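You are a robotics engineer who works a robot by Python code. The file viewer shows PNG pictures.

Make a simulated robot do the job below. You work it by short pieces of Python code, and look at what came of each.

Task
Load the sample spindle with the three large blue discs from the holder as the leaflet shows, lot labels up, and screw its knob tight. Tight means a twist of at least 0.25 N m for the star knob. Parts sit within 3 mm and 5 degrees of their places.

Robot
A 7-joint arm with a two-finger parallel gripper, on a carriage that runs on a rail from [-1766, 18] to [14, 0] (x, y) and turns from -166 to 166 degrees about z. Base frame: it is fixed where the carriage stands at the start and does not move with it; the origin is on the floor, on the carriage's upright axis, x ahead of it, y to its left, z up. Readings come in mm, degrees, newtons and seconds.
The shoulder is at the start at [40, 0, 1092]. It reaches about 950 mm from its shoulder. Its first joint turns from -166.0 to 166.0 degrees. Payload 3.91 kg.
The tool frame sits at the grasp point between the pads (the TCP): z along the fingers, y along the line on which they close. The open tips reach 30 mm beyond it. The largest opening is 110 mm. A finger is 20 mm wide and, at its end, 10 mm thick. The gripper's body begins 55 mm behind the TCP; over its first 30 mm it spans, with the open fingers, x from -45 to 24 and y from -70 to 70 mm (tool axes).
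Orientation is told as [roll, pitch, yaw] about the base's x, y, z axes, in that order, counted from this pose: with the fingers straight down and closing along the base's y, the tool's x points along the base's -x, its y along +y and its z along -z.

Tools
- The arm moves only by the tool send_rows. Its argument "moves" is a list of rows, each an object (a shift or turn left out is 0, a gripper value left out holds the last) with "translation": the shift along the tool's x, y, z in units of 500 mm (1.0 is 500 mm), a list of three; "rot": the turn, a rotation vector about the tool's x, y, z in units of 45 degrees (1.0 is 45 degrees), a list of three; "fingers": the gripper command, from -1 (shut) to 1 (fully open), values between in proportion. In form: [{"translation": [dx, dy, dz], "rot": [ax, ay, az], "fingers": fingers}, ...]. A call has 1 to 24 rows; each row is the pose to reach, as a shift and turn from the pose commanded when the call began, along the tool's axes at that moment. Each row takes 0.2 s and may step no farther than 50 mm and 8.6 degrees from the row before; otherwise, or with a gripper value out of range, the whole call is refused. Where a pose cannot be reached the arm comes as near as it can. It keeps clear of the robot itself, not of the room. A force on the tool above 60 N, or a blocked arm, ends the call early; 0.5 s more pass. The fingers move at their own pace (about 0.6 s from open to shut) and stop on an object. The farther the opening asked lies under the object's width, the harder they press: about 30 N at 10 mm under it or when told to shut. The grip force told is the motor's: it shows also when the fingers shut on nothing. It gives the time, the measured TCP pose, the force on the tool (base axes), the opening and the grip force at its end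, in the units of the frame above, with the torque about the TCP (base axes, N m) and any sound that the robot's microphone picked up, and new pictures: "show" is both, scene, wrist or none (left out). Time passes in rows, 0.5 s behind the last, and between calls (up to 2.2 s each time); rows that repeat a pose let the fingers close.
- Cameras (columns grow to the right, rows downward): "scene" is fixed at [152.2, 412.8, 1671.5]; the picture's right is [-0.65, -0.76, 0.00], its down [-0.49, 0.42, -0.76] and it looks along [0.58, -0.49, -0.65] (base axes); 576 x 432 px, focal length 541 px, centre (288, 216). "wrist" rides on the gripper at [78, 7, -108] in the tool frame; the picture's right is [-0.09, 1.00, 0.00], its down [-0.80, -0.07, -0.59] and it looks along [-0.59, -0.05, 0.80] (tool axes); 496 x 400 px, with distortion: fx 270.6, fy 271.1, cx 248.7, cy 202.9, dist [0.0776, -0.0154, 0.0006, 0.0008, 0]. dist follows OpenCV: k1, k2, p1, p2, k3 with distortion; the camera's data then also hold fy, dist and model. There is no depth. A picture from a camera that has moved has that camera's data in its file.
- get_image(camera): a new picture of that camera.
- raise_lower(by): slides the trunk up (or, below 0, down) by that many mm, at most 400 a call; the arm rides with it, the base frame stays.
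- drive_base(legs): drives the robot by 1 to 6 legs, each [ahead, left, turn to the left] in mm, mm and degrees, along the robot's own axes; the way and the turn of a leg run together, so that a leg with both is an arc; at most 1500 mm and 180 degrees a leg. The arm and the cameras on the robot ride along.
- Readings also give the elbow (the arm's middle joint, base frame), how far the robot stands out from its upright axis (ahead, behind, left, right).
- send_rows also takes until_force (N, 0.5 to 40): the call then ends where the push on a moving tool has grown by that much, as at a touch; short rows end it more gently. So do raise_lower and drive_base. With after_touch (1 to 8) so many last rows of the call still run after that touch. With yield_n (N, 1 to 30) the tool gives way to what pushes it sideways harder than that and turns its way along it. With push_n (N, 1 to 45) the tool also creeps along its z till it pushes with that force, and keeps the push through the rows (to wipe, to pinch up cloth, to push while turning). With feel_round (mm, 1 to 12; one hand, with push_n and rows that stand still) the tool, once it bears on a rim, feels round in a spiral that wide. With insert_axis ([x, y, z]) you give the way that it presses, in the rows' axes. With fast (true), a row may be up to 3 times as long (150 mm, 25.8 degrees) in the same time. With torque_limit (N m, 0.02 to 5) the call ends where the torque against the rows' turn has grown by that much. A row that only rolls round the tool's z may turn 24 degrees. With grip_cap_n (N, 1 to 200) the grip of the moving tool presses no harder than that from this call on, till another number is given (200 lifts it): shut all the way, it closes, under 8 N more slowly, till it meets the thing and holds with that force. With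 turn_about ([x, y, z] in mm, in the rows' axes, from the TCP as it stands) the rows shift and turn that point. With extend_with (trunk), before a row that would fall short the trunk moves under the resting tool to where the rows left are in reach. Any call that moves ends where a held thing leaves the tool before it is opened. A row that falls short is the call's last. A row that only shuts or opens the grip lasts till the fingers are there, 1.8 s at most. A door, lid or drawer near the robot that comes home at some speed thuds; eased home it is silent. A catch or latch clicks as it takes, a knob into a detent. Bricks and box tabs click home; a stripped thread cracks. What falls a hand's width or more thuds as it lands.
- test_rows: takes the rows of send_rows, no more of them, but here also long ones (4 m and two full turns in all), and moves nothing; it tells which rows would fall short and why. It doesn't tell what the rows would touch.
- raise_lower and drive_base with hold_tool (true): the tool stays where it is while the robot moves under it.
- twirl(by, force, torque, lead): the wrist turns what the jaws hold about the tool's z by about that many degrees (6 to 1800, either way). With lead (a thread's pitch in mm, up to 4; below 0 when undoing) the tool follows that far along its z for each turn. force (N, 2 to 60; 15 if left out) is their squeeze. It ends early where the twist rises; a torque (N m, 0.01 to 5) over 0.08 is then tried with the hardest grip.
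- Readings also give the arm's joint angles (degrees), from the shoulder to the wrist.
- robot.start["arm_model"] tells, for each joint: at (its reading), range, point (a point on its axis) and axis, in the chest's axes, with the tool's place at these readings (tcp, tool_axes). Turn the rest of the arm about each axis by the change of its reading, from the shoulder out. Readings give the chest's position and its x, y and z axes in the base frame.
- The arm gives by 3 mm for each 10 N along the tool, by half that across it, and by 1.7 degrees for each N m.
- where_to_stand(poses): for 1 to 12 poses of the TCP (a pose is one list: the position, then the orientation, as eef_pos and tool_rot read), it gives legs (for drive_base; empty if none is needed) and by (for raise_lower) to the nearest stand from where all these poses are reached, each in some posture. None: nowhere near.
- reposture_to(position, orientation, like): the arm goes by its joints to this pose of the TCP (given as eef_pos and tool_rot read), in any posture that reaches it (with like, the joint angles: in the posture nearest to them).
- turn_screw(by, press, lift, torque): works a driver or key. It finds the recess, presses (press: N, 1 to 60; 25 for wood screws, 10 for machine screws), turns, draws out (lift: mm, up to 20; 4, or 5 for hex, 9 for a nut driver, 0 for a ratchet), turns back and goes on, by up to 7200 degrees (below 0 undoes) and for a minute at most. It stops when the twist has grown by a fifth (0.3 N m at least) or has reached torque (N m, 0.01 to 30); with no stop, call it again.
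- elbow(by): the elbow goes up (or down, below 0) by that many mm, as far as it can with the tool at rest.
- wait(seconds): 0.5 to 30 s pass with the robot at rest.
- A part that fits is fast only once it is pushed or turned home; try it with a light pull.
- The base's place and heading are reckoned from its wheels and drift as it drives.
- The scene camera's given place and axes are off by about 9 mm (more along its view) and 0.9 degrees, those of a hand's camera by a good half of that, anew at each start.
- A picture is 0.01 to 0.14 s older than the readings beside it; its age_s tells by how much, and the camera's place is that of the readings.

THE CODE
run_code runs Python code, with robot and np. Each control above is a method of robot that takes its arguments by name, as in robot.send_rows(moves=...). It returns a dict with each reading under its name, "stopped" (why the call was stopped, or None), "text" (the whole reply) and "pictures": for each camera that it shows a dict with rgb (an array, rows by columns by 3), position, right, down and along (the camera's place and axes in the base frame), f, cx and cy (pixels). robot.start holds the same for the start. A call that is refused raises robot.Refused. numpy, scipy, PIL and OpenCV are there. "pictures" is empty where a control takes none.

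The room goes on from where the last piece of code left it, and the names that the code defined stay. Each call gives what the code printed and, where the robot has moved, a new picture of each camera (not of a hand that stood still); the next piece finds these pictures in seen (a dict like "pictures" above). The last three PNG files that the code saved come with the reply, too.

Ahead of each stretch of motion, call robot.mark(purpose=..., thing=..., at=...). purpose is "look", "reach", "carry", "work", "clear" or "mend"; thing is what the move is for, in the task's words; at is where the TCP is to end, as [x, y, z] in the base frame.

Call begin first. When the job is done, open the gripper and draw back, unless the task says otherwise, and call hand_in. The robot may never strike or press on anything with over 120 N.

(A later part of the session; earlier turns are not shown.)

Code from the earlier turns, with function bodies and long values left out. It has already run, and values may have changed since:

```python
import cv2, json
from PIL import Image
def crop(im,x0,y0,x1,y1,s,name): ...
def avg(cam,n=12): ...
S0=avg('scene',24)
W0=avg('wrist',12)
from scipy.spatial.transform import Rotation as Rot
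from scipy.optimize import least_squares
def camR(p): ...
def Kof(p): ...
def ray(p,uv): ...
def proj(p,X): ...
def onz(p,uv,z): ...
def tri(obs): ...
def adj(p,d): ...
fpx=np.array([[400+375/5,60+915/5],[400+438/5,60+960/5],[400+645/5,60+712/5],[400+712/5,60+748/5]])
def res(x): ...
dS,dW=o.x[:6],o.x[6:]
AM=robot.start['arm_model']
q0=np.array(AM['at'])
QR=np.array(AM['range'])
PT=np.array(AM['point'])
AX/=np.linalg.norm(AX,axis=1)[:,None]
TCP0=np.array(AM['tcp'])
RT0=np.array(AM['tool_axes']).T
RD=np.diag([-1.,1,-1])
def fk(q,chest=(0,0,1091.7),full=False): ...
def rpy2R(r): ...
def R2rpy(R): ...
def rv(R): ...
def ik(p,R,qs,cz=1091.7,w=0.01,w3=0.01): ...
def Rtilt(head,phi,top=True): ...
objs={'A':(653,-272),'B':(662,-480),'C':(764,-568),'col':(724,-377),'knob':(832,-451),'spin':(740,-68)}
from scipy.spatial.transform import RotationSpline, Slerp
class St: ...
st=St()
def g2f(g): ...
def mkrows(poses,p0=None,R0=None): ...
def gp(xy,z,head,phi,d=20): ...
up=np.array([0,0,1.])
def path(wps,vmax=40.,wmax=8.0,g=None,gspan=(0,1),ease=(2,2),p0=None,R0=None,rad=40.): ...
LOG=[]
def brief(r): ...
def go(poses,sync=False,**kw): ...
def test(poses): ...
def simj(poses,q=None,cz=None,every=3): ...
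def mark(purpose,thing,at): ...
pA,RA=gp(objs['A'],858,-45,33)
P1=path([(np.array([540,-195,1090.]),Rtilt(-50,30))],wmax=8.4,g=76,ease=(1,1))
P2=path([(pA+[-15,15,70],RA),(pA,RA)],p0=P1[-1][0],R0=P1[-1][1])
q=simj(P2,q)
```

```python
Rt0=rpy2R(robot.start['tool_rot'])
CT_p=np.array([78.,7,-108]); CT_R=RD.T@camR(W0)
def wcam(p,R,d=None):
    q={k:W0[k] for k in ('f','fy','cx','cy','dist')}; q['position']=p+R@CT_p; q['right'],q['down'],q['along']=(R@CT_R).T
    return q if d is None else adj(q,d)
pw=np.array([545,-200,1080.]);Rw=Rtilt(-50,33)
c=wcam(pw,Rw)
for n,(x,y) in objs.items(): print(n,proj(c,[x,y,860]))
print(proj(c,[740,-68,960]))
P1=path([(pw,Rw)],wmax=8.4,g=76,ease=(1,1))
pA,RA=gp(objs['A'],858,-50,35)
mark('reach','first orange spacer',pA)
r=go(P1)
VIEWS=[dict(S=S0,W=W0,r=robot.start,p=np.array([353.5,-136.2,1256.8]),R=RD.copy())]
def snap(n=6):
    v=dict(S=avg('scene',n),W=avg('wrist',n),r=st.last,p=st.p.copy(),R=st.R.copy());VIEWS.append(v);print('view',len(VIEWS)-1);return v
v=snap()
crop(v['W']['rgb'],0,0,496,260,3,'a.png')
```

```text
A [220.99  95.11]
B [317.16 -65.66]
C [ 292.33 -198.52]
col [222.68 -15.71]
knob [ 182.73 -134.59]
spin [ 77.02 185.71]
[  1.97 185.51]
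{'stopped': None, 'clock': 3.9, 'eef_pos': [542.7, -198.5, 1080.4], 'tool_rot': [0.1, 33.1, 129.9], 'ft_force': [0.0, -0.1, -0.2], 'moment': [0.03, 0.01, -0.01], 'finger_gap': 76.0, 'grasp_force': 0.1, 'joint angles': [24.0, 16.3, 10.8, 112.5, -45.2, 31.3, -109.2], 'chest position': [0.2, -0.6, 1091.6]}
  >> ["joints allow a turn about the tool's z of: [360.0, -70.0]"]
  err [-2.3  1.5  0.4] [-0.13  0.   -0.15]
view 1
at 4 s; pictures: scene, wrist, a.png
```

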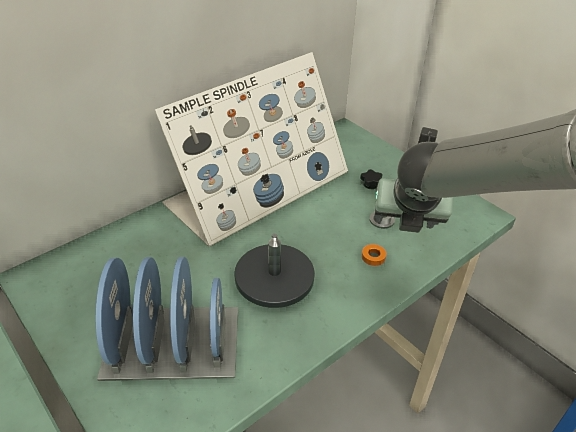

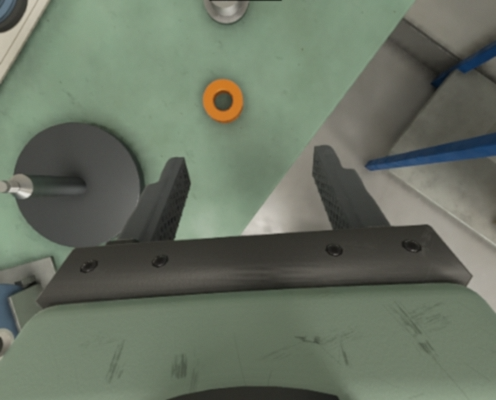

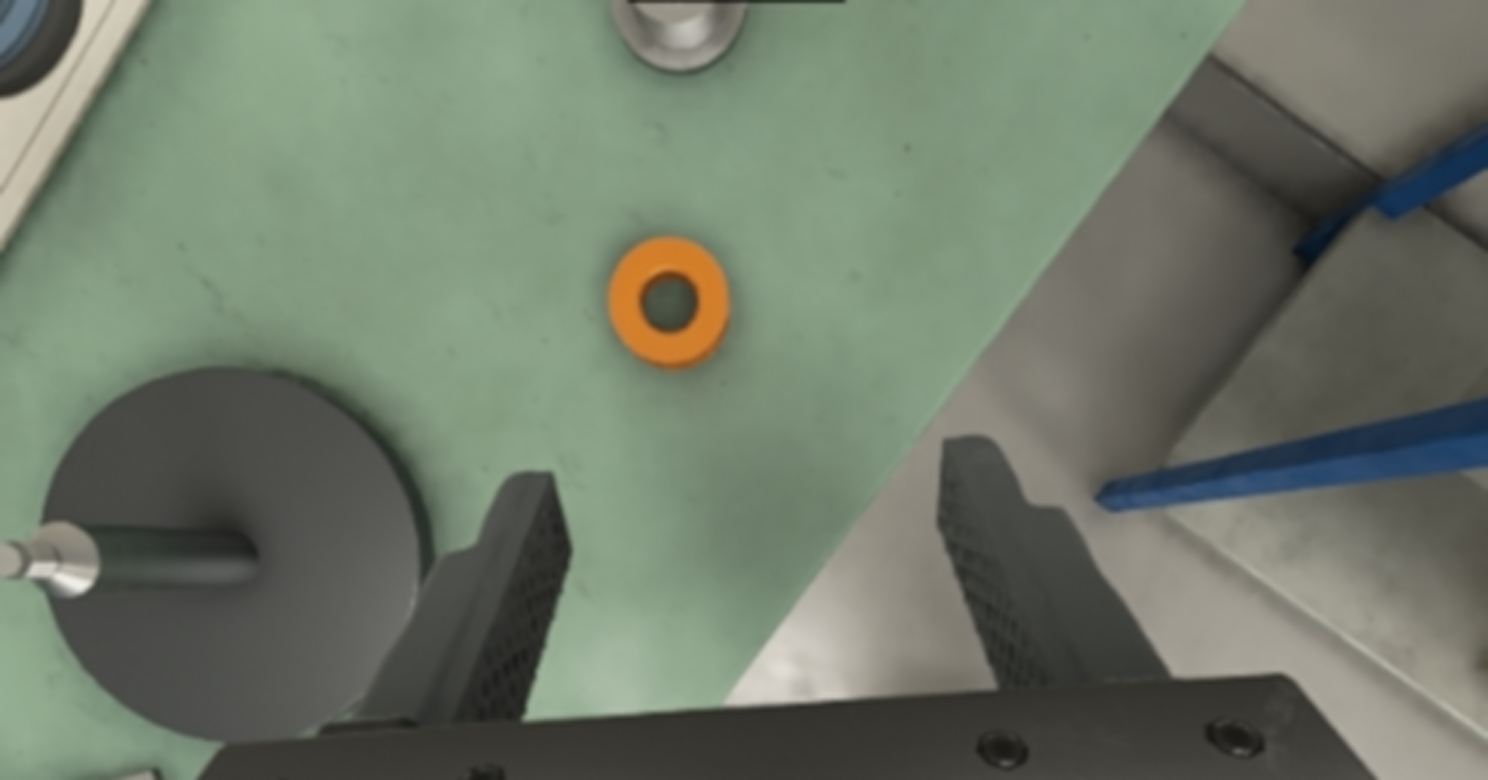

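```python
for v in VIEWS:
    r=v['r'];R=rpy2R(r['tool_rot']);p=np.array(r['eef_pos'])
    print(R.T@(v['W']['position']-p), rv(R.T@camR(v['W'])@CT_R.T), fk(r['joint angles'],r['chest position'])[0]-p, rv(fk(r['joint angles'])[1]@R.T))
print(seen['wrist']['position'],v['W']['position'])
crop(v['S']['rgb'],350,110,480,275,6,'a.png')
crop(v['W']['rgb'],0,110,160,370,5,'b.png')
crop(S0['rgb'],230,225,320,315,12,'c.png')
```

```text
[  78.99    6.1  -109.46] [-0.  -0.1  0. ] [ 0.09 -0.95 -0.46] [ 0.03 -0.08 -0.05]
[  78.8     8.14 -109.17] [ 0.1   0.07 -0.21] [ 1.43 -1.53 -0.43] [-0.05 -0.08  0.18]
[ 540.7 -208.5 1214.9] [ 540.7 -208.5 1214.9]
at 4 s; pictures: a.png, b.png, c.png
```

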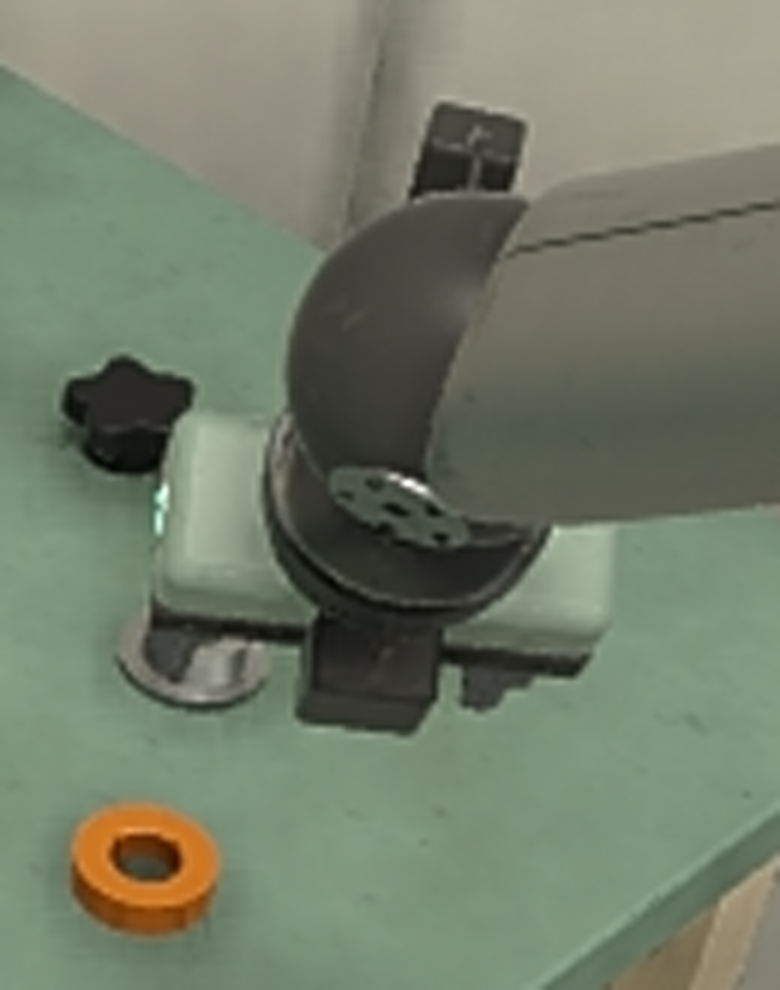

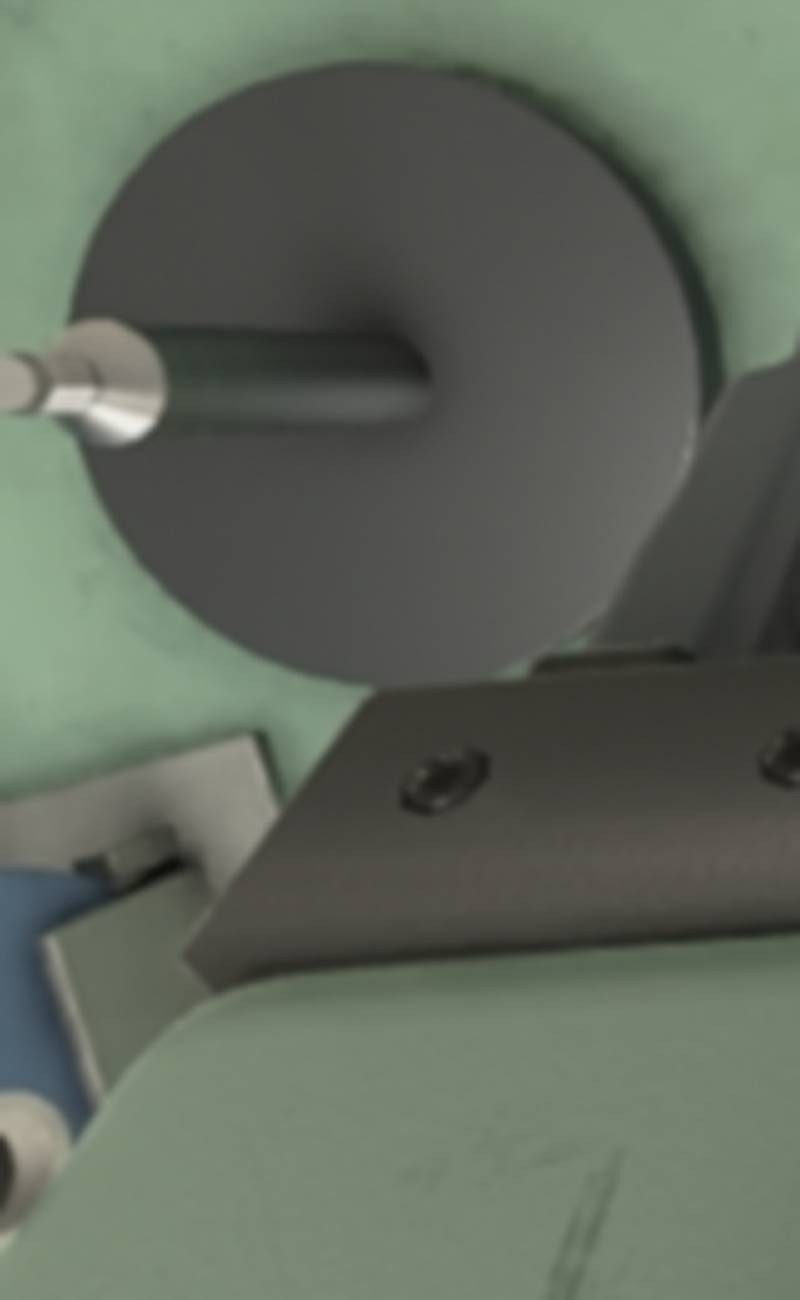

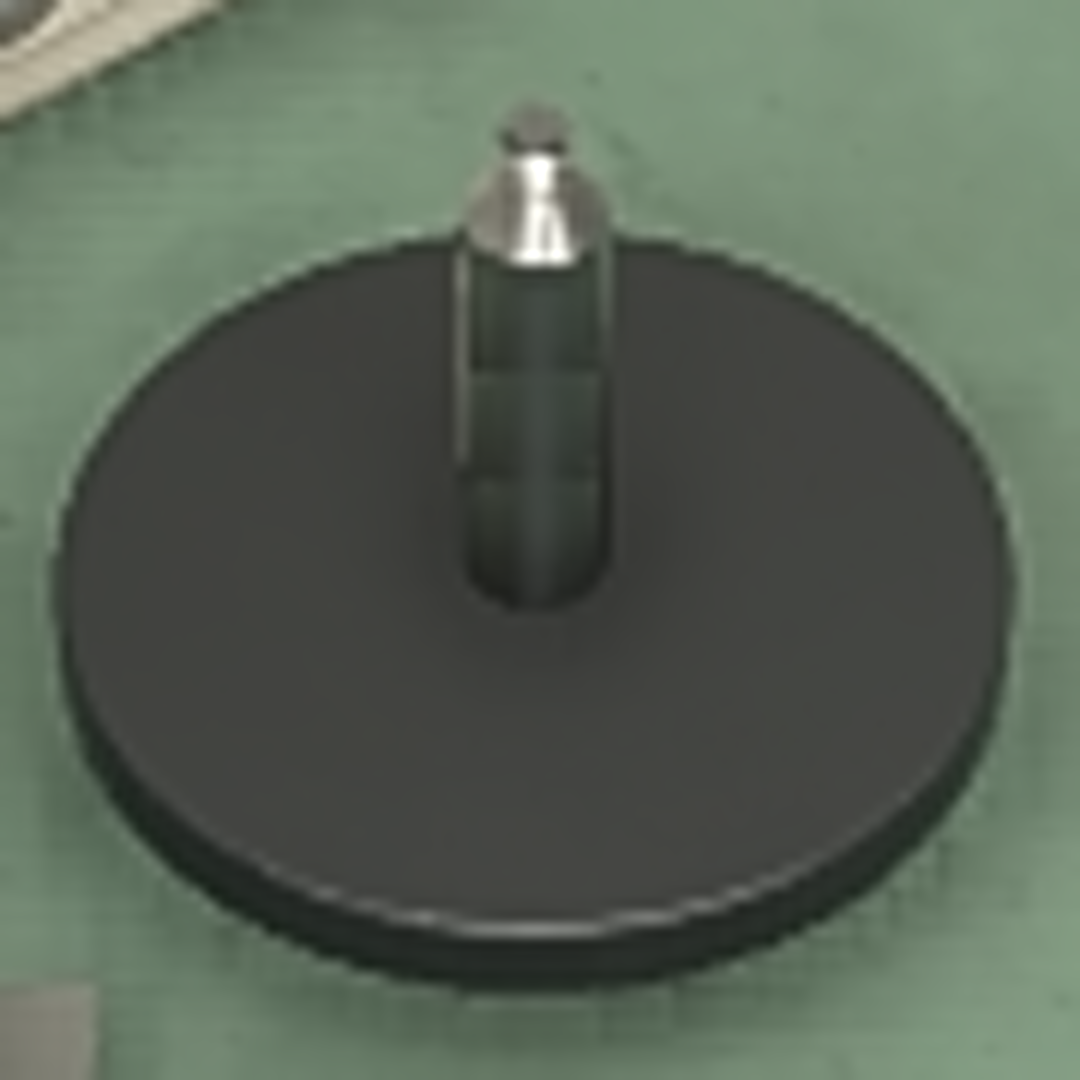

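```python
from scipy.ndimage import map_coordinates, gaussian_filter1d
CT_p=np.array([78.5,7,-108.8]); CT_R=Rot.from_matrix(CT_R).as_matrix()
def toolpose(v,wc=1.0):
    r=v['r'];R1=rpy2R(r['tool_rot']);p1=np.array(r['eef_pos'])
    R2=Rot.from_matrix(camR(v['W'])@CT_R.T).as_matrix()
    p3,R3=fk(r['joint angles'],(0.2,-0.3,r['chest position'][2]))
    R=Rot.from_matrix([R1,R2,R3,v['R']]).mean([1,1,2,wc+1e-6]).as_matrix()
    p2=v['W']['position']-R@CT_p
    return (p1+p2+2*p3+wc*v['p'])/(4+wc),R
PAR={}
for i in range(6): PAR[f'S{i}']=dS[i]; PAR[f'W{i}']=0.
PRI={**{f'S{i}':(0,[4,4,7,.55,.55,.55][i]) for i in range(6)},**{f'W{i}':(0,[2.5,2.5,4,.35,.35,.35][i]) for i in range(6)}}
def addview(i,wc=1.0):
    VIEWS[i]['tp']=toolpose(VIEWS[i],wc)
    for k in range(6): PAR[f'v{i}_{k}']=0.; PRI[f'v{i}_{k}']=(0,0.4 if k<3 else 0.07)
def tpose(P,i):
    p,R=VIEWS[i]['tp']; d=[P[f'v{i}_{k}'] for k in range(6)]
    return p+d[:3],Rot.from_rotvec(np.radians(d[3:])).as_matrix()@R
def cam(P,c):
    if c[0]=='S': q=adj(S0,[P[f'S{i}'] for i in range(6)])
    else: q=wcam(*tpose(P,c[1]),[P[f'W{i}'] for i in range(6)])
    q['rgb']=VIEWS[c[1]][c[0]]['rgb']; return q
def basis(n):
    n=np.array(n,float);n=n/np.linalg.norm(n)
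    a=np.array([1.,0,0]) if abs(n[2])>0.7 else np.cross(up,n); a=a-n*(a@n);a/=np.linalg.norm(a);return a,np.cross(n,a)
def cpts(C,th):
    c,rad=C[0],C[1];a,b=basis(C[2] if len(C)>2 else up);th=np.radians(th)
    return np.array(c)+rad*(np.cos(th)[:,None]*a+np.sin(th)[:,None]*b)
def cgeom(q,C,th):
    u=proj(q,cpts(C,th)).reshape(-1,2);t=proj(q,cpts(C,th+0.5)).reshape(-1,2)-u;t/=np.linalg.norm(t,axis=1)[:,None];n=np.c_[t[:,1],-t[:,0]]
    n*=np.sign(((u-proj(q,C[0]))*n).sum(1))[:,None];return u,n
CH={'lum':[.3,.59,.11],'or':[1,-.5,-.5],'r':[1,0,0],'g':[0,1,0],'b':[0,0,1],'gr':[-.5,1,-.5],'bl':[-.6,-.4,1]}
def samp(im,u): return map_coordinates(im,[u[...,1]-.5,u[...,0]-.5],order=3,mode='nearest')
def findedge(im,u,n,pol,w,thr):
    s=np.arange(-w,w+.01,0.1);pr=samp(im,u[:,None,:]+s[None,:,None]*n[:,None,:])
    g=gaussian_filter1d(pr,4,axis=1,order=1,mode='nearest')*10; g=np.abs(g) if pol==0 else g*pol
    k=g.argmax(1);e=u+s[k][:,None]*n
    ok=(k>1)&(k<len(s)-2)&(g.max(1)>thr)&(e[:,0]>1.5)&(e[:,1]>2.5)&(e[:,0]<im.shape[1]-1.5)&(e[:,1]<im.shape[0]-1.5)
    return e,ok
OBS=[];PTS=[]
def addc(c,f,rng,ch,pol,mask=None,sig=0.5,thr=6,rel=True,tag=''):
    OBS.append(dict(c=c,f=f,rng=rng,ch=ch,pol=pol,mask=mask,sig=sig,thr=thr,rel=rel,tag=tag))
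def extract(o,w):
    q=cam(PAR,o['c']);C=o['f'](PAR);a,b=basis(C[2] if len(C)>2 else up);d=q['position']-C[0]
    t0=np.degrees(np.arctan2(d@b,d@a)) if o['rel'] else 0   # 0 = side nearest the camera
    rpx=C[1]/np.linalg.norm(d)*q['f'];th=t0+np.arange(o['rng'][0],o['rng'][1],max(5,np.degrees(3/rpx)))
    u,n=cgeom(q,C,th);e,ok=findedge(q['rgb']@np.array(CH[o['ch']]),u,n,o['pol'],w,o['thr'])
    if o['mask'] is not None: ok&=o['mask'](e[:,0],e[:,1])
    o['th'],o['e']=th[ok],e[ok]
def solve(free=None,obs=None,pts=None,ws=(3,2,1.5),verbose=True):
    obs=OBS if obs is None else obs; pts=PTS if pts is None else pts
    keys=list(PAR) if free is None else list(free)
    for w in ws:
        for o in obs: extract(o,w)
        def f(x):
            P=dict(PAR);P.update(zip(keys,x));cs={}
            def cc(c):
                k='S' if c[0]=='S' else c
                if k not in cs: cs[k]=cam(P,c)
                return cs[k]
            r=[np.array([(P[k]-PRI[k][0])/PRI[k][1] for k in keys if k in PRI])]
            for o in obs:
                if len(o['th'])==0: continue
                u,n=cgeom(cc(o['c']),o['f'](P),o['th']);d=((u-o['e'])*n).sum(1);o['res']=d;d=d/o['sig'];r.append(d/(1+(d/1.5)**2)**.25)
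            for c,g,uv,sg in pts: r.append((proj(cc(c),g(P))-uv)/sg)
            r.append((x-x0)*0.01)
            return np.concatenate(r)
        x0=np.array([PAR[k] for k in keys],float);o_=least_squares(f,x0,max_nfev=8,method='trf');PAR.update(zip(keys,o_.x))
    sd=np.sqrt(np.diag(np.linalg.pinv(o_.jac.T@o_.jac)))
    if verbose:
        print('cost',round(o_.cost,1),len(o_.fun));print(', '.join(f'{k}={PAR[k]:.2f}±{s:.2f}' for k,s in zip(keys,sd) if k[0]!='v'))
def show(c,box,s,name,circles=(),obs=None,points=(),gain=1):
    q=cam(PAR,c);x0,y0,x1,y1=box
    im=np.ascontiguousarray(np.clip(gain*cv2.resize(q['rgb'][y0:y1,x0:x1].astype(np.float32),None,fx=s,fy=s,interpolation=cv2.INTER_CUBIC),0,255).astype(np.uint8))
    T=lambda u:np.round(((np.reshape(u,(-1,2))-[x0,y0])*s-.5)*16).astype(np.int32)
    for o in (OBS if obs is None else obs):
        if o['c']==c:
            cv2.polylines(im,[T(proj(q,cpts(o['f'](PAR),np.arange(0,361,3.))))],False,(255,255,0),1,cv2.LINE_AA,4)
            for e in T(o.get('e',[])): cv2.circle(im,tuple(map(int,e)),28,(255,0,0),-1,cv2.LINE_AA,4)
    for C in circles: cv2.polylines(im,[T(proj(q,cpts(C,np.arange(0,361,3.))))],False,(0,255,255),1,cv2.LINE_AA,4)
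    for X in points: cv2.circle(im,tuple(map(int,T(proj(q,X))[0])),44,(255,0,255),-1,cv2.LINE_AA,4)
    Image.fromarray(im).save(name)
addview(0);addview(1)
PAR.update(zt=845.,hs=15.,rs=26.,ri=12.7,Ax=653.,Ay=-272.,Bx=662.,By=-480.,Cx=764.,Cy=-568.,sx=740.,sy=-68.,hb=15.,rb=80.,htip=125.,Lx=724.,Ly=-377.,hL=20.,h1x=727.,h1y=35.,hp=6.,fz=30.,fw=9.,fo=0.)
V=lambda *a:np.array(a,float)
S=('S',0)
for c,uv in [(S,(374.3,252.5)),(('W',0),(203.75,204)),(('W',1),(669/3,299/3))]: PTS.append((c,lambda P:V(P['Ax'],P['Ay'],P['zt']+P['hs']),V(*uv),0.7))
for c,uv in [(S,(383,213.7)),(('W',0),(167,230.25))]: PTS.append((c,lambda P:V(P['Lx'],P['Ly'],P['zt']+P['hL']),V(*uv),0.5))
for c,uv in [(S,(238.1,307.2)),(('W',0),(331.75,216)),(('W',1),(251/5,110+735/5))]: PTS.append((c,lambda P:V(P['h1x'],P['h1y'],P['zt']+P['hp']),V(*uv),0.5))
for c,uv in [(S,(230+534/12,225+122/12)),(('W',1),(8/5,110+383/5))]: PTS.append((c,lambda P:V(P['sx'],P['sy'],P['zt']+P['htip']),V(*uv),0.5))
for c,uv in [(S,(230+537/12,225+562/12)),(('W',1),(383/5,110+377/5))]: PTS.append((c,lambda P:V(P['sx'],P['sy'],P['zt']+P['hb']),V(*uv),1.0))
PTS.append((S,lambda P:V(P['Bx'],P['By'],P['zt']+P['hs']),V(225+1246/6,155+330/6),1));PTS.append((S,lambda P:V(P['Cx'],P['Cy'],P['zt']+P['hs']),V(225+1184/6,155+122/6),1))
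def fingerpt(i,sx,sy,outer=0):
    def g(P):
        p,R=tpose(P,i);return p+R@V(sx*P['fw'],sy*(VIEWS[i]['r']['finger_gap']/2+P['fo']+outer),P['fz'])
    return g
for i,uvs in [(0,[(340.3,171.3),(344.3,143.3),(165,185.3),(156.3,159.3)]),(1,[(937/3,524/3),(943/3,438/3),(572/3,551/3),(553/3,472/3)])]:
    for (a,b),uv in zip([(-1,1),(1,1),(-1,-1),(1,-1)],uvs): PTS.append((('W',i),fingerpt(i,a,b),V(*uv),0.6))
for (a,b,o_),uv in zip([(1,1,9),(-1,1,9),(1,-1,0),(-1,-1,0)],fpx): PTS.append((S,fingerpt(0,a,b,o_),uv,1.2))
PRI.update(fz=(30,0.7),fw=(9.5,1),fo=(0,0.4),hs=(15,3),hb=(15,3),hp=(6,2),hL=(20,5))
solve(obs=[],ws=(1,))
for c,g,uv,sg in PTS: print(c,proj(cam(PAR,c),g(PAR))-uv,end='; ')
```

```text
cost 325.4 131
S0=-1.08±2.98, W0=-1.70±0.39, S1=-7.24±2.69, W1=1.78±0.64, S2=1.55±4.38, W2=-4.38±1.25, S3=-0.66±0.19, W3=-0.35±0.16, S4=0.55±0.19, W4=0.31±0.11, S5=-1.02±0.22, W5=0.13±0.13, zt=850.37±4.12, hs=15.06±2.29, rs=26.00±100.00, ri=12.70±100.00, Ax=644.01±1.92, Ay=-266.06±1.40, Bx=653.56±3.92, By=-473.85±4.60, Cx=754.33±4.73, Cy=-560.75±5.19, sx=734.55±2.11, sy=-66.55±1.34, hb=16.90±2.03, rb=80.00±100.00, htip=117.35±2.15, Lx=714.00±3.78, Ly=-369.56±2.83, hL=19.27±3.45, h1x=716.58±2.01, h1y=38.87±1.79, hp=5.25±1.63, fz=30.50±0.67, fw=8.56±0.15, fo=-0.32±0.31
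('S', 0) [0.27 0.14]; ('W', 0) [-0.31 -0.02]; ('W', 1) [-0.31  0.07]; ('S', 0) [0.1  0.28]; ('W', 0) [-0.03  0.33]; ('S', 0) [-0.06 -0.38]; ('W', 0) [0.41 0.03]; ('W', 1) [ 0.22 -0.01]; ('S', 0) [0.2  0.53]; ('W', 1) [-0.19 -0.24]; ('S', 0) [-0.22 -0.1 ]; ('W', 1) [0.46 0.62]; ('S', 0) [-0. -0.]; ('S', 0) [-0. -0.]; ('W', 0) [ 0.44 -0.53]; ('W', 0) [0.17 1.14]; ('W', 0) [-0.8  -0.72]; ('W', 0) [-0.26  0.79]; ('W', 1) [ 0.02 -1.59]; ('W', 1) [-0.24  1.19]; ('W', 1) [ 0.32 -1.09]; ('W', 1) [0.29 0.6 ]; ('S', 0) [12.73  7.12]; ('S', 0) [-12.04  -9.67]; ('S', 0) [11.44  6.89]; ('S', 0) [-13.84  -6.9 ];
at 4 s; pictures: none, as the robot has not moved
```

```python
del PTS[-4:]
for (a,b,o_),uv in zip([(-1,1,9),(1,1,9),(-1,-1,0),(1,-1,0)],fpx): PTS.append((S,fingerpt(0,a,b,o_),uv,1.2))
solve(obs=[],ws=(1,))
def sp(n,top=True,inner=False): return lambda P:(V(P[n+'x'],P[n+'y'],P['zt']+(P['hs'] if top else 0)),P['ri'] if inner else P['rs'])
def base(top=True): return lambda P:(V(P['sx'],P['sy'],P['zt']+(P['hb'] if top else 0)),P['rb'])
def addsp(c,n,mask=None):
    addc(c,sp(n),(95,265),'or',-1,mask);addc(c,sp(n,False),(-75,75),'or',-1,mask,sig=.7);addc(c,sp(n,True,True),(0,360),'r',1,mask)
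for n in 'ABC': addsp(S,n); addc(S,sp(n),(-70,70),'r',-1)
addsp(('W',0),'A');addsp(('W',1),'A')
addc(S,base(),(95,265),'g',1,lambda x,y:np.abs(x-275)>9);addc(S,base(False),(-75,75),'g',1)
addc(('W',1),base(),(90,275),'g',1,lambda x,y:((y<172)|(y>202))&(y<246)&~((x>72)&(y>200)));addc(('W',1),base(False),(-75,75),'g',1,lambda x,y:y<178,sig=1)
addc(('W',0),base(False),(-80,80),'g',1)
solve()
show(S,(225,155,455,315),6,'a.png');show(('W',1),(0,60,260,260),5,'b.png');show(('W',0),(150,170,340,250),6,'c.png')
```

```text
cost 11.8 131
S0=0.80±2.97, W0=-1.63±0.39, S1=-5.51±2.67, W1=1.38±0.65, S2=9.15±4.33, W2=-6.52±1.25, S3=-0.42±0.19, W3=-0.58±0.16, S4=0.63±0.19, W4=0.28±0.11, S5=-0.83±0.22, W5=0.14±0.13, zt=857.43±4.06, hs=14.88±2.27, rs=26.00±100.00, ri=12.70±100.00, Ax=641.82±1.88, Ay=-264.69±1.37, Bx=650.60±3.87, By=-470.28±4.56, Cx=750.29±4.66, Cy=-557.11±5.15, sx=731.60±2.07, sy=-68.02±1.33, hb=16.82±2.02, rb=80.00±100.00, htip=115.83±2.13, Lx=711.20±3.74, Ly=-368.16±2.81, hL=18.75±3.42, h1x=713.80±1.97, h1y=36.60±1.77, hp=5.45±1.63, fz=30.39±0.67, fw=9.33±0.15, fo=0.16±0.31
cost 36.4 470
S0=1.11±2.47, W0=-1.60±0.31, S1=-6.36±1.97, W1=1.83±0.54, S2=10.35±3.17, W2=-6.44±1.21, S3=-0.47±0.12, W3=-0.42±0.10, S4=0.63±0.12, W4=0.28±0.08, S5=-0.75±0.13, W5=0.11±0.13, zt=858.90±2.07, hs=12.34±0.47, rs=24.97±0.16, ri=12.26±0.14, Ax=642.03±0.84, Ay=-264.78±0.68, Bx=650.38±1.22, By=-471.05±1.50, Cx=749.90±1.60, Cy=-557.90±1.88, sx=731.41±1.19, sy=-68.34±0.75, hb=15.37±0.76, rb=79.35±0.39, htip=114.63±0.83, Lx=710.01±2.54, Ly=-367.45±2.31, hL=17.44±2.85, h1x=713.77±1.40, h1y=36.18±1.15, hp=3.81±1.01, fz=30.45±0.66, fw=9.32±0.15, fo=0.17±0.30
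at 4 s; pictures: a.png, b.png, c.png
```

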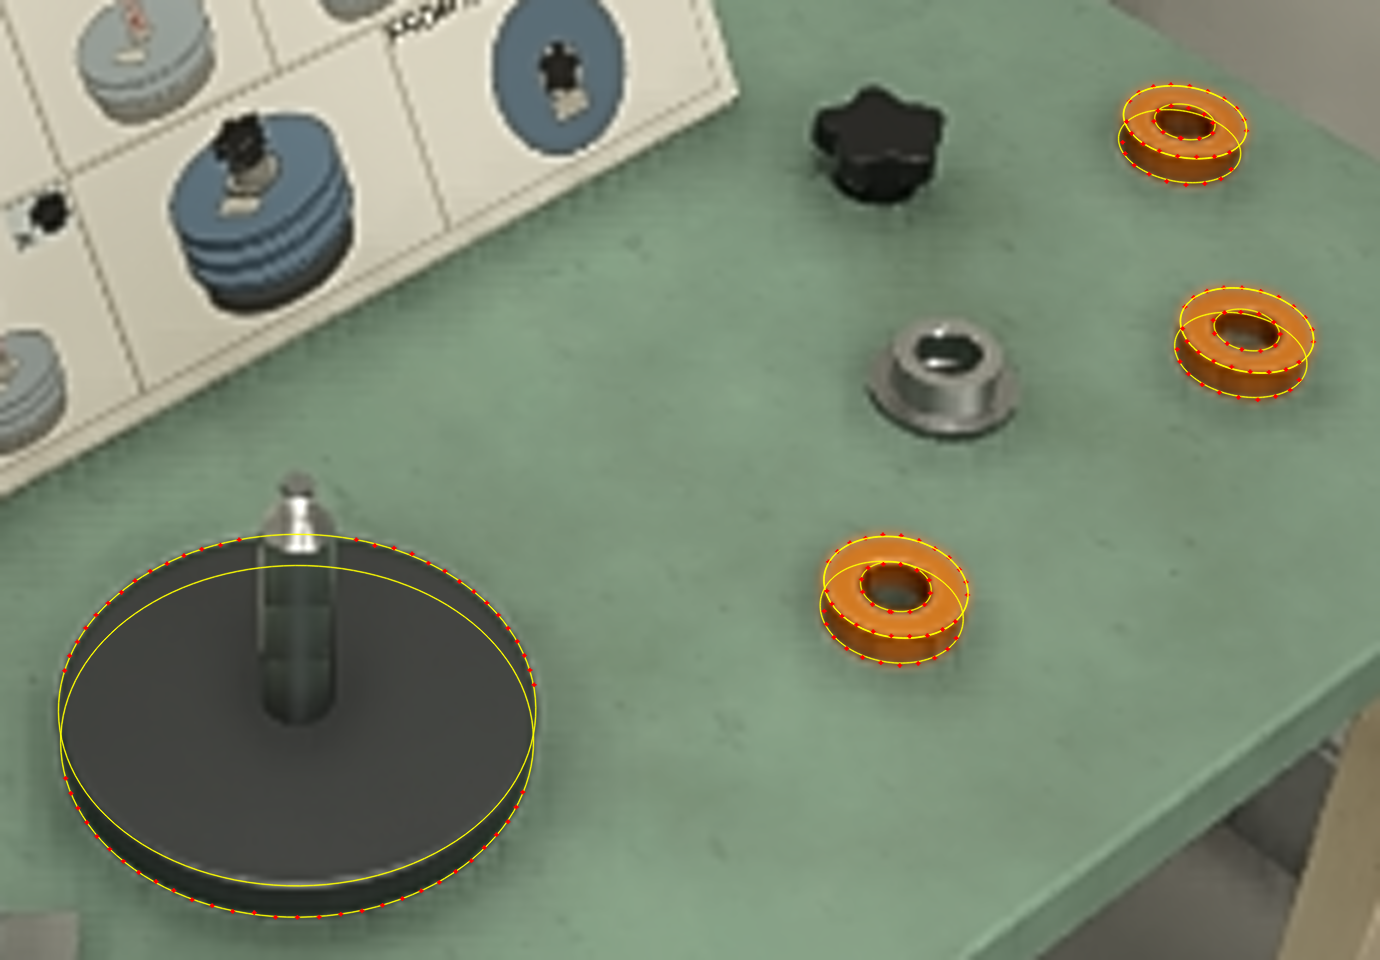

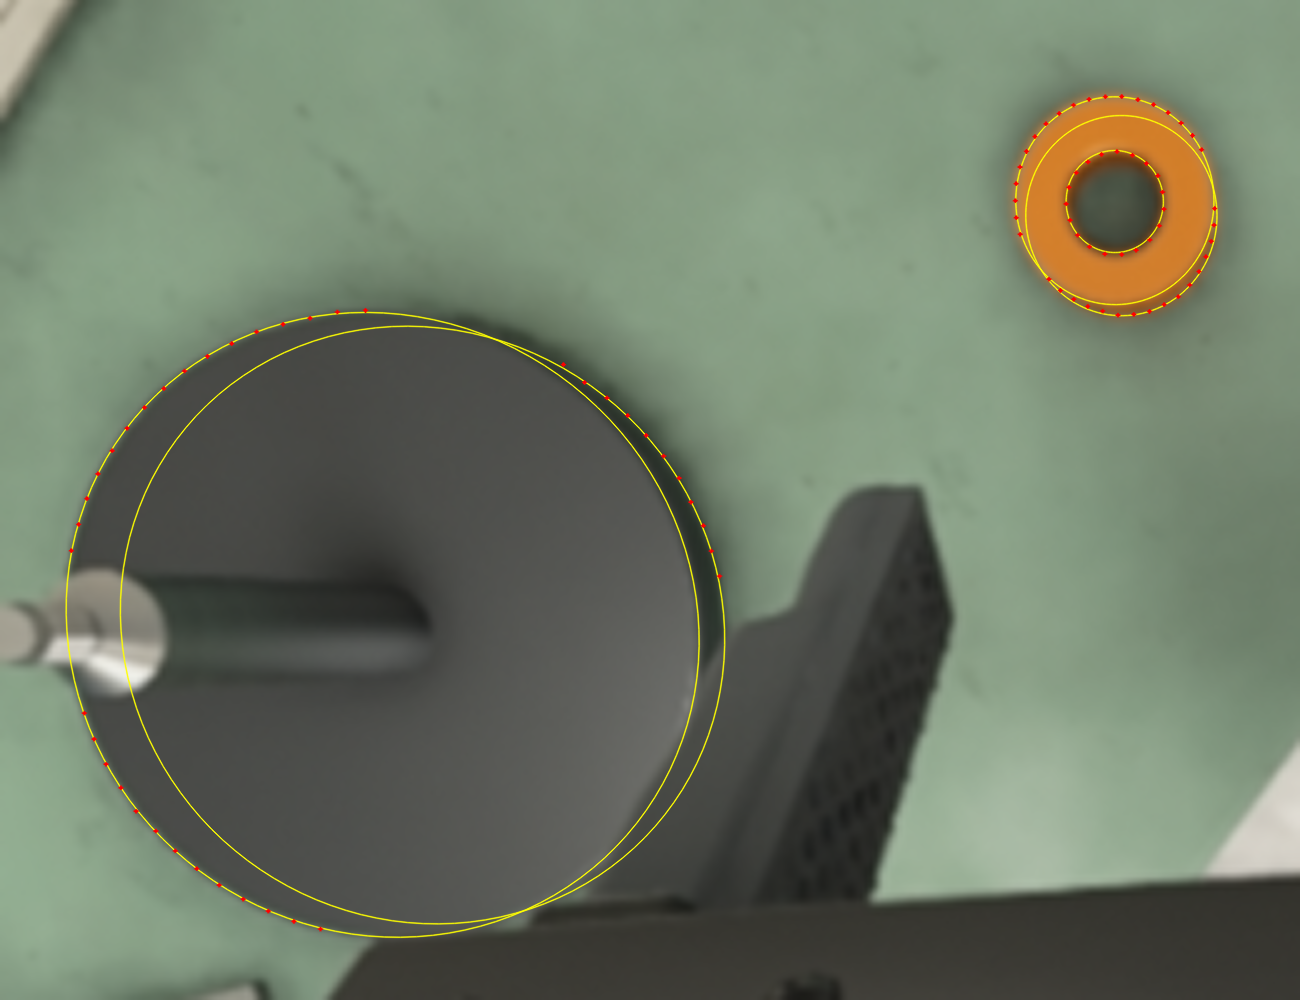

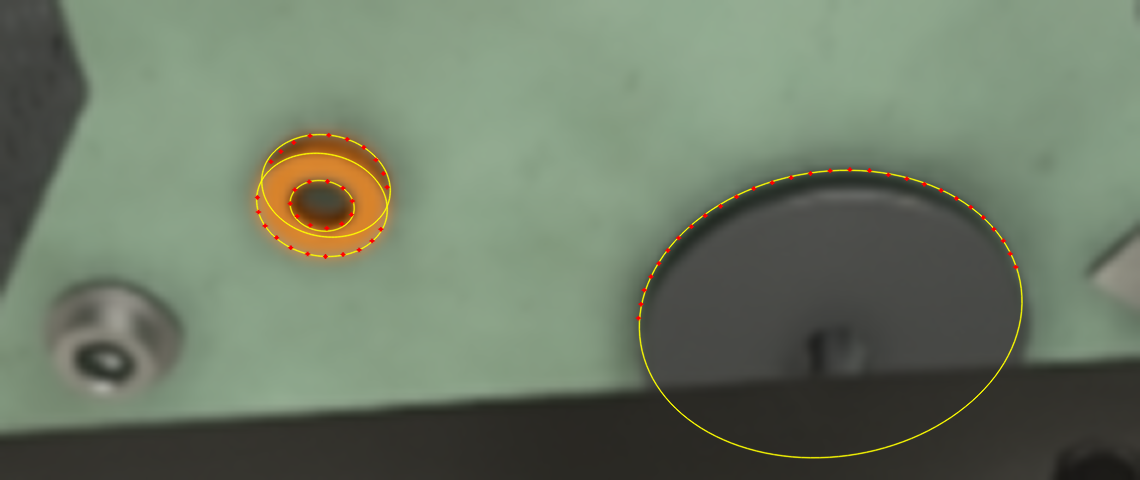

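```python
def fdir(h): return V(np.cos(np.radians(h)),np.sin(np.radians(h)),0)
def ringgrasp(xy,z0,head,phi,clear=2.,fwd=2.):
    s,c=np.sin(np.radians(phi)),np.cos(np.radians(phi))
    return V(xy[0],xy[1],z0+clear+30*c+10*s)-fdir(head)*(30*s-10*c+fwd),Rtilt(head,phi)
pA,RA=ringgrasp((PAR['Ax'],PAR['Ay']),PAR['zt'],-50,35)
P=path([(pA+35*up-8*fdir(-50),RA)],ease=(1,2))
mark('reach','first orange spacer',pA)
r=go(P); v=snap(); addview(2)
addsp(('W',2),'A')
show(('W',2),(0,0,496,260),3,'a.png',circles=[base()(PAR)])
```

```text
{'stopped': None, 'clock': 5.8, 'eef_pos': [628.3, -250.3, 925.6], 'tool_rot': [-0.2, 35.2, 130.1], 'ft_force': [-0.1, 0.4, -0.2], 'moment': [0.01, 0.0, -0.02], 'finger_gap': 76.0, 'grasp_force': 0.1, 'joint angles': [16.6, 41.8, -1.1, 99.2, -64.9, 19.1, -88.4], 'chest position': [0.2, -0.7, 1091.5]}
  >> ["joints allow a turn about the tool's z of: [360.0, -90.0]"]
  err [-1.51 -0.09 -0.61] [-0.05 -0.25  0.22]
view 2
at 6 s; pictures: scene, wrist, a.png
```

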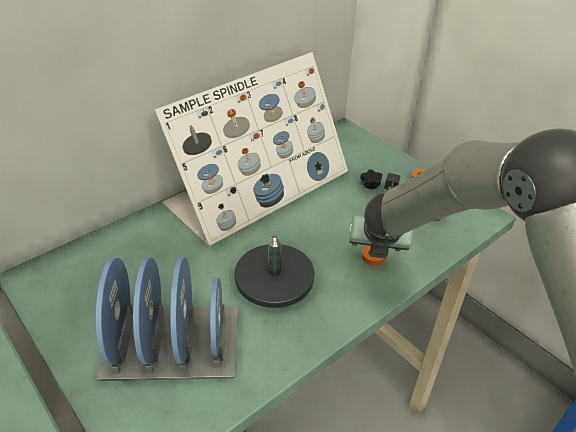

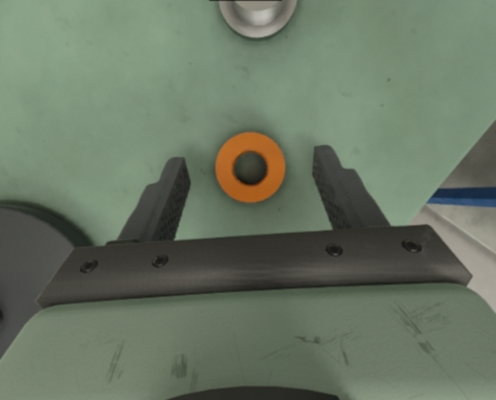

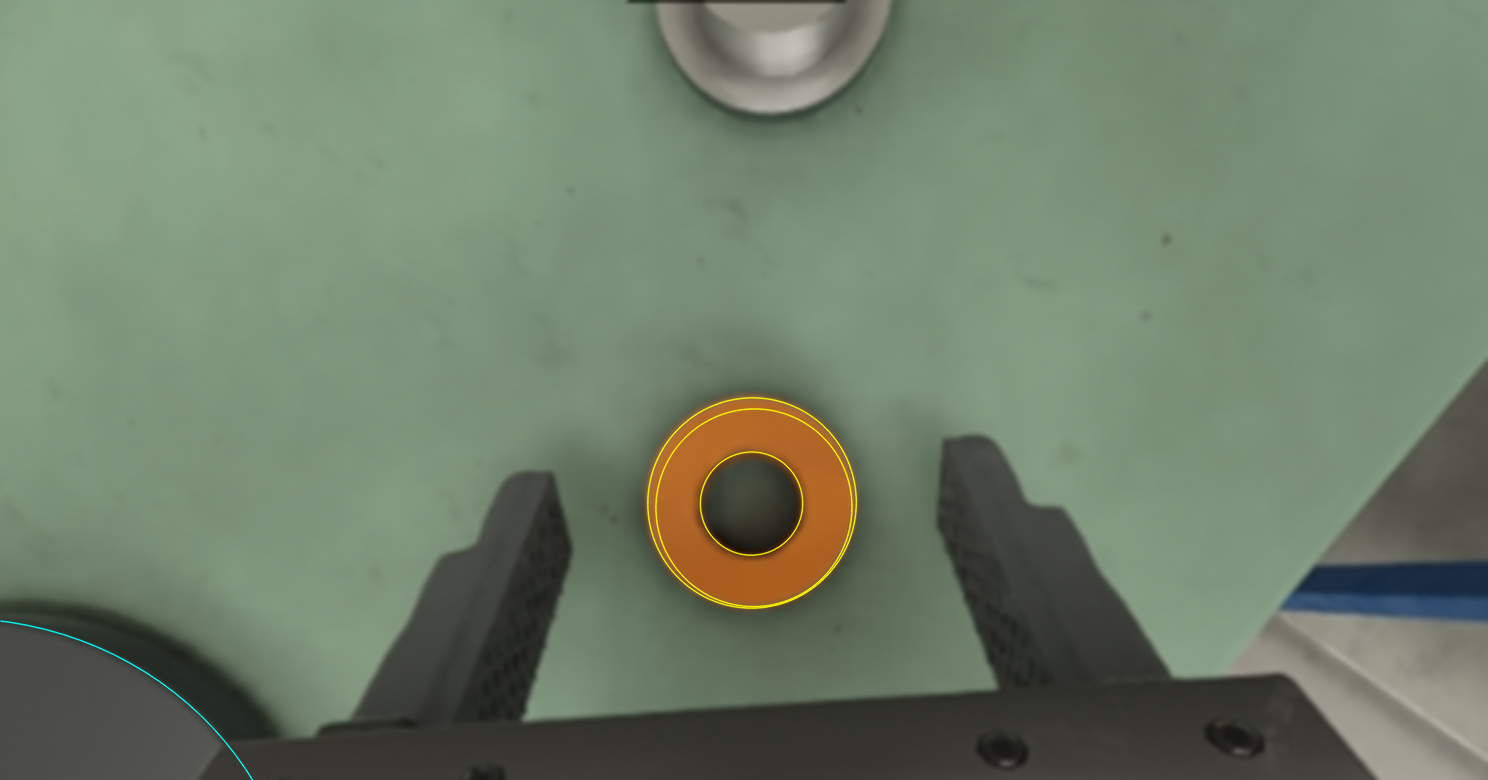

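```python
del OBS[-3:]
def addsp_top(c,n,mask=None):
    addc(c,sp(n),(0,360),'or',-1,mask);addc(c,sp(n,True,True),(0,360),'r',1,mask)
addsp_top(('W',2),'A')
PAR.update(rL=27.,hf=3.,rh=19.,riL=12.5)
flange=lambda P:(V(P['Lx'],P['Ly'],P['zt']+P['hf']),P['rL'])
PRI['hf']=(3,1)
addc(('W',2),flange,(-85,85),'r',-1);addc(('W',1),flange,(-85,85),'r',-1);addc(S,flange,(-80,80),'r',-1)
addc(('W',2),base(),(-60,90),'r',-1,lambda x,y:(x<70)&(y<245)&(x>20),thr=3)
solve(ws=(3,2))
show(('W',2),(0,0,496,260),3,'a.png',circles=[(V(PAR['Lx'],PAR['Ly'],PAR['zt']+PAR['hL']),19)])
show(S,(350,160,450,240),12,'b.png',circles=[(V(PAR['Lx'],PAR['Ly'],PAR['zt']+PAR['hL']),19)])
for i in range(3): print(tpose(PAR,i)[0]-VIEWS[i]['p'],rv(tpose(PAR,i)[1]@VIEWS[i]['R'].T))
```

```text
cost 55.6 657
S0=1.39±2.21, W0=-1.64±0.30, S1=-6.83±1.84, W1=1.86±0.52, S2=10.36±2.26, W2=-6.46±1.20, S3=-0.50±0.11, W3=-0.41±0.08, S4=0.61±0.11, W4=0.29±0.08, S5=-0.72±0.12, W5=0.10±0.12, zt=858.79±1.46, hs=12.04±0.44, rs=25.07±0.11, ri=12.28±0.07, Ax=642.22±0.47, Ay=-264.79±0.44, Bx=650.45±0.88, By=-470.85±1.02, Cx=749.92±1.14, Cy=-557.66±1.35, sx=731.48±0.75, sy=-68.17±0.58, hb=15.41±0.51, rb=79.37±0.21, htip=114.70±0.65, Lx=709.47±0.79, Ly=-366.23±0.86, hL=18.35±1.30, h1x=713.79±1.13, h1y=36.37±0.91, hp=3.86±0.98, fz=30.44±0.65, fw=9.32±0.15, fo=0.17±0.30, rL=27.87±0.24, hf=3.57±0.78, rh=19.00±100.00, riL=12.50±100.00
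[-0.06 -0.2  -0.06] [ 0.   -0.    0.02]
[-1.34  0.52  0.27] [-0.14 -0.05 -0.01]
[-0.78 -0.42 -0.39] [-0.04 -0.17  0.11]
at 6 s; pictures: a.png, b.png
```

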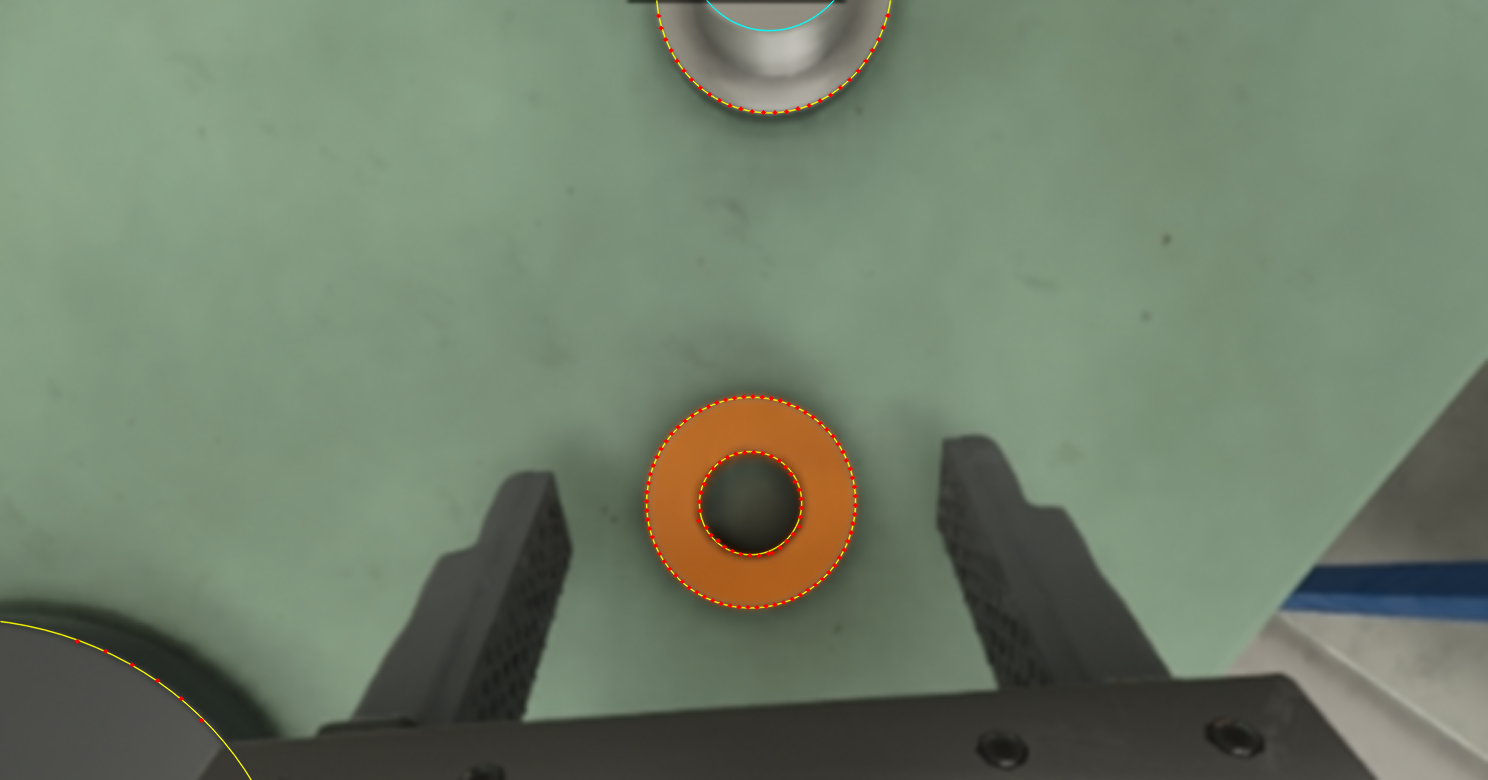

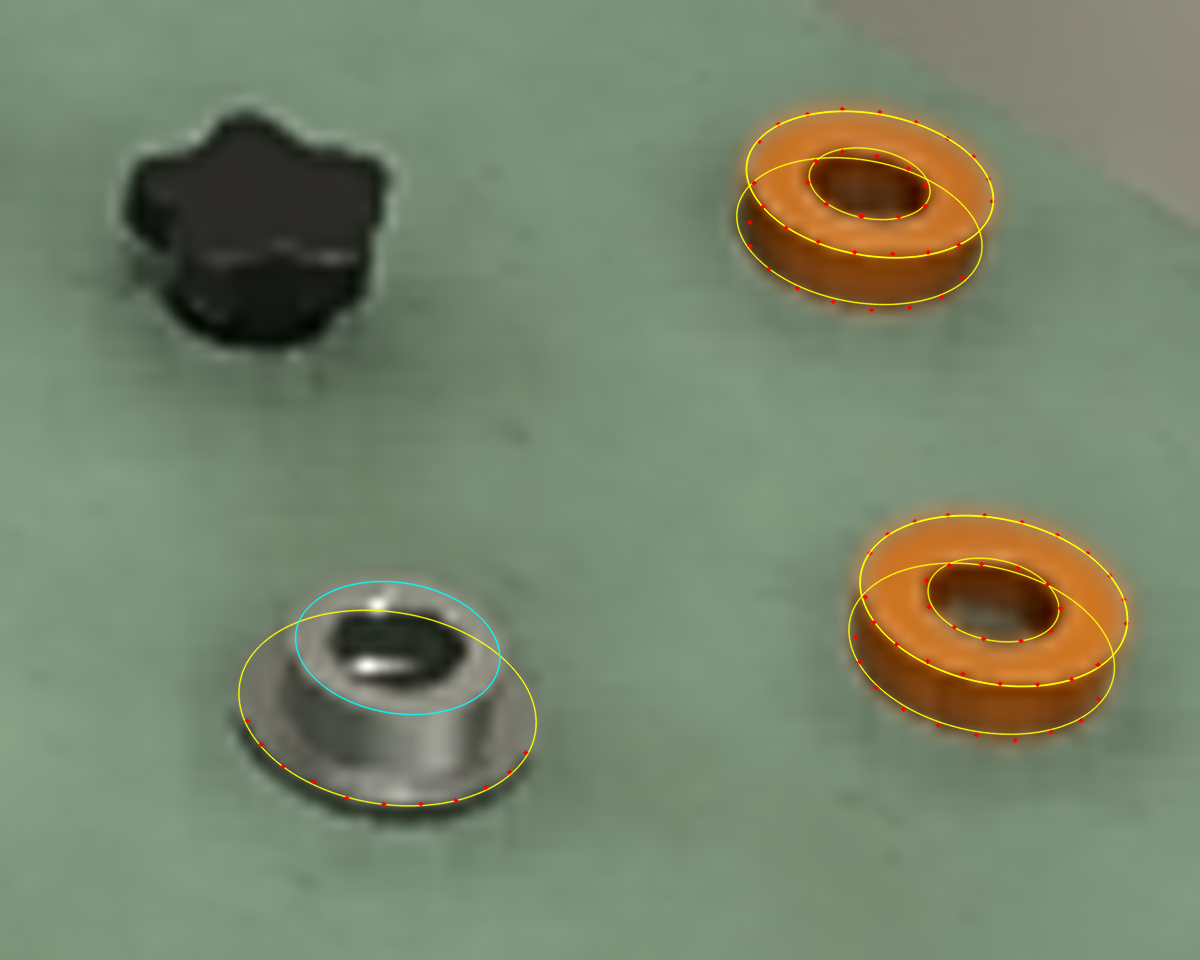

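```python
pA,RA=ringgrasp((PAR['Ax'],PAR['Ay']),PAR['zt'],-50,35,clear=2.0,fwd=1.5)
mark('reach','first orange spacer',pA)
r=go(path([(pA,RA)],vmax=18,ease=(1,2)))
if abs(r['ft_force'][2])<2:
    r=go([(st.p,st.R,0)])
v=snap(); addview(3)
show(('W',3),(120,90,380,260),5,'a.png',circles=[sp('A')(PAR),sp('A',True,True)(PAR)])
```

```text
{'stopped': None, 'clock': 7.0, 'eef_pos': [636.6, -256.8, 895.8], 'tool_rot': [-0.8, 35.4, 129.9], 'ft_force': [-0.3, 2.2, 7.5], 'moment': [0.11, -0.24, 0.05], 'finger_gap': 76.1, 'grasp_force': 0.3, 'joint angles': [14.3, 46.1, -4.9, 97.3, -68.2, 15.5, -83.5], 'chest position': [-0.1, -0.5, 1091.7]}
  >> ["joints allow a turn about the tool's z of: [360.0, -90.0]"]
  err [ 1.14 -0.07  4.69] [ 0.11 -0.76  0.36]
view 3
at 7 s; pictures: scene, wrist, a.png
```

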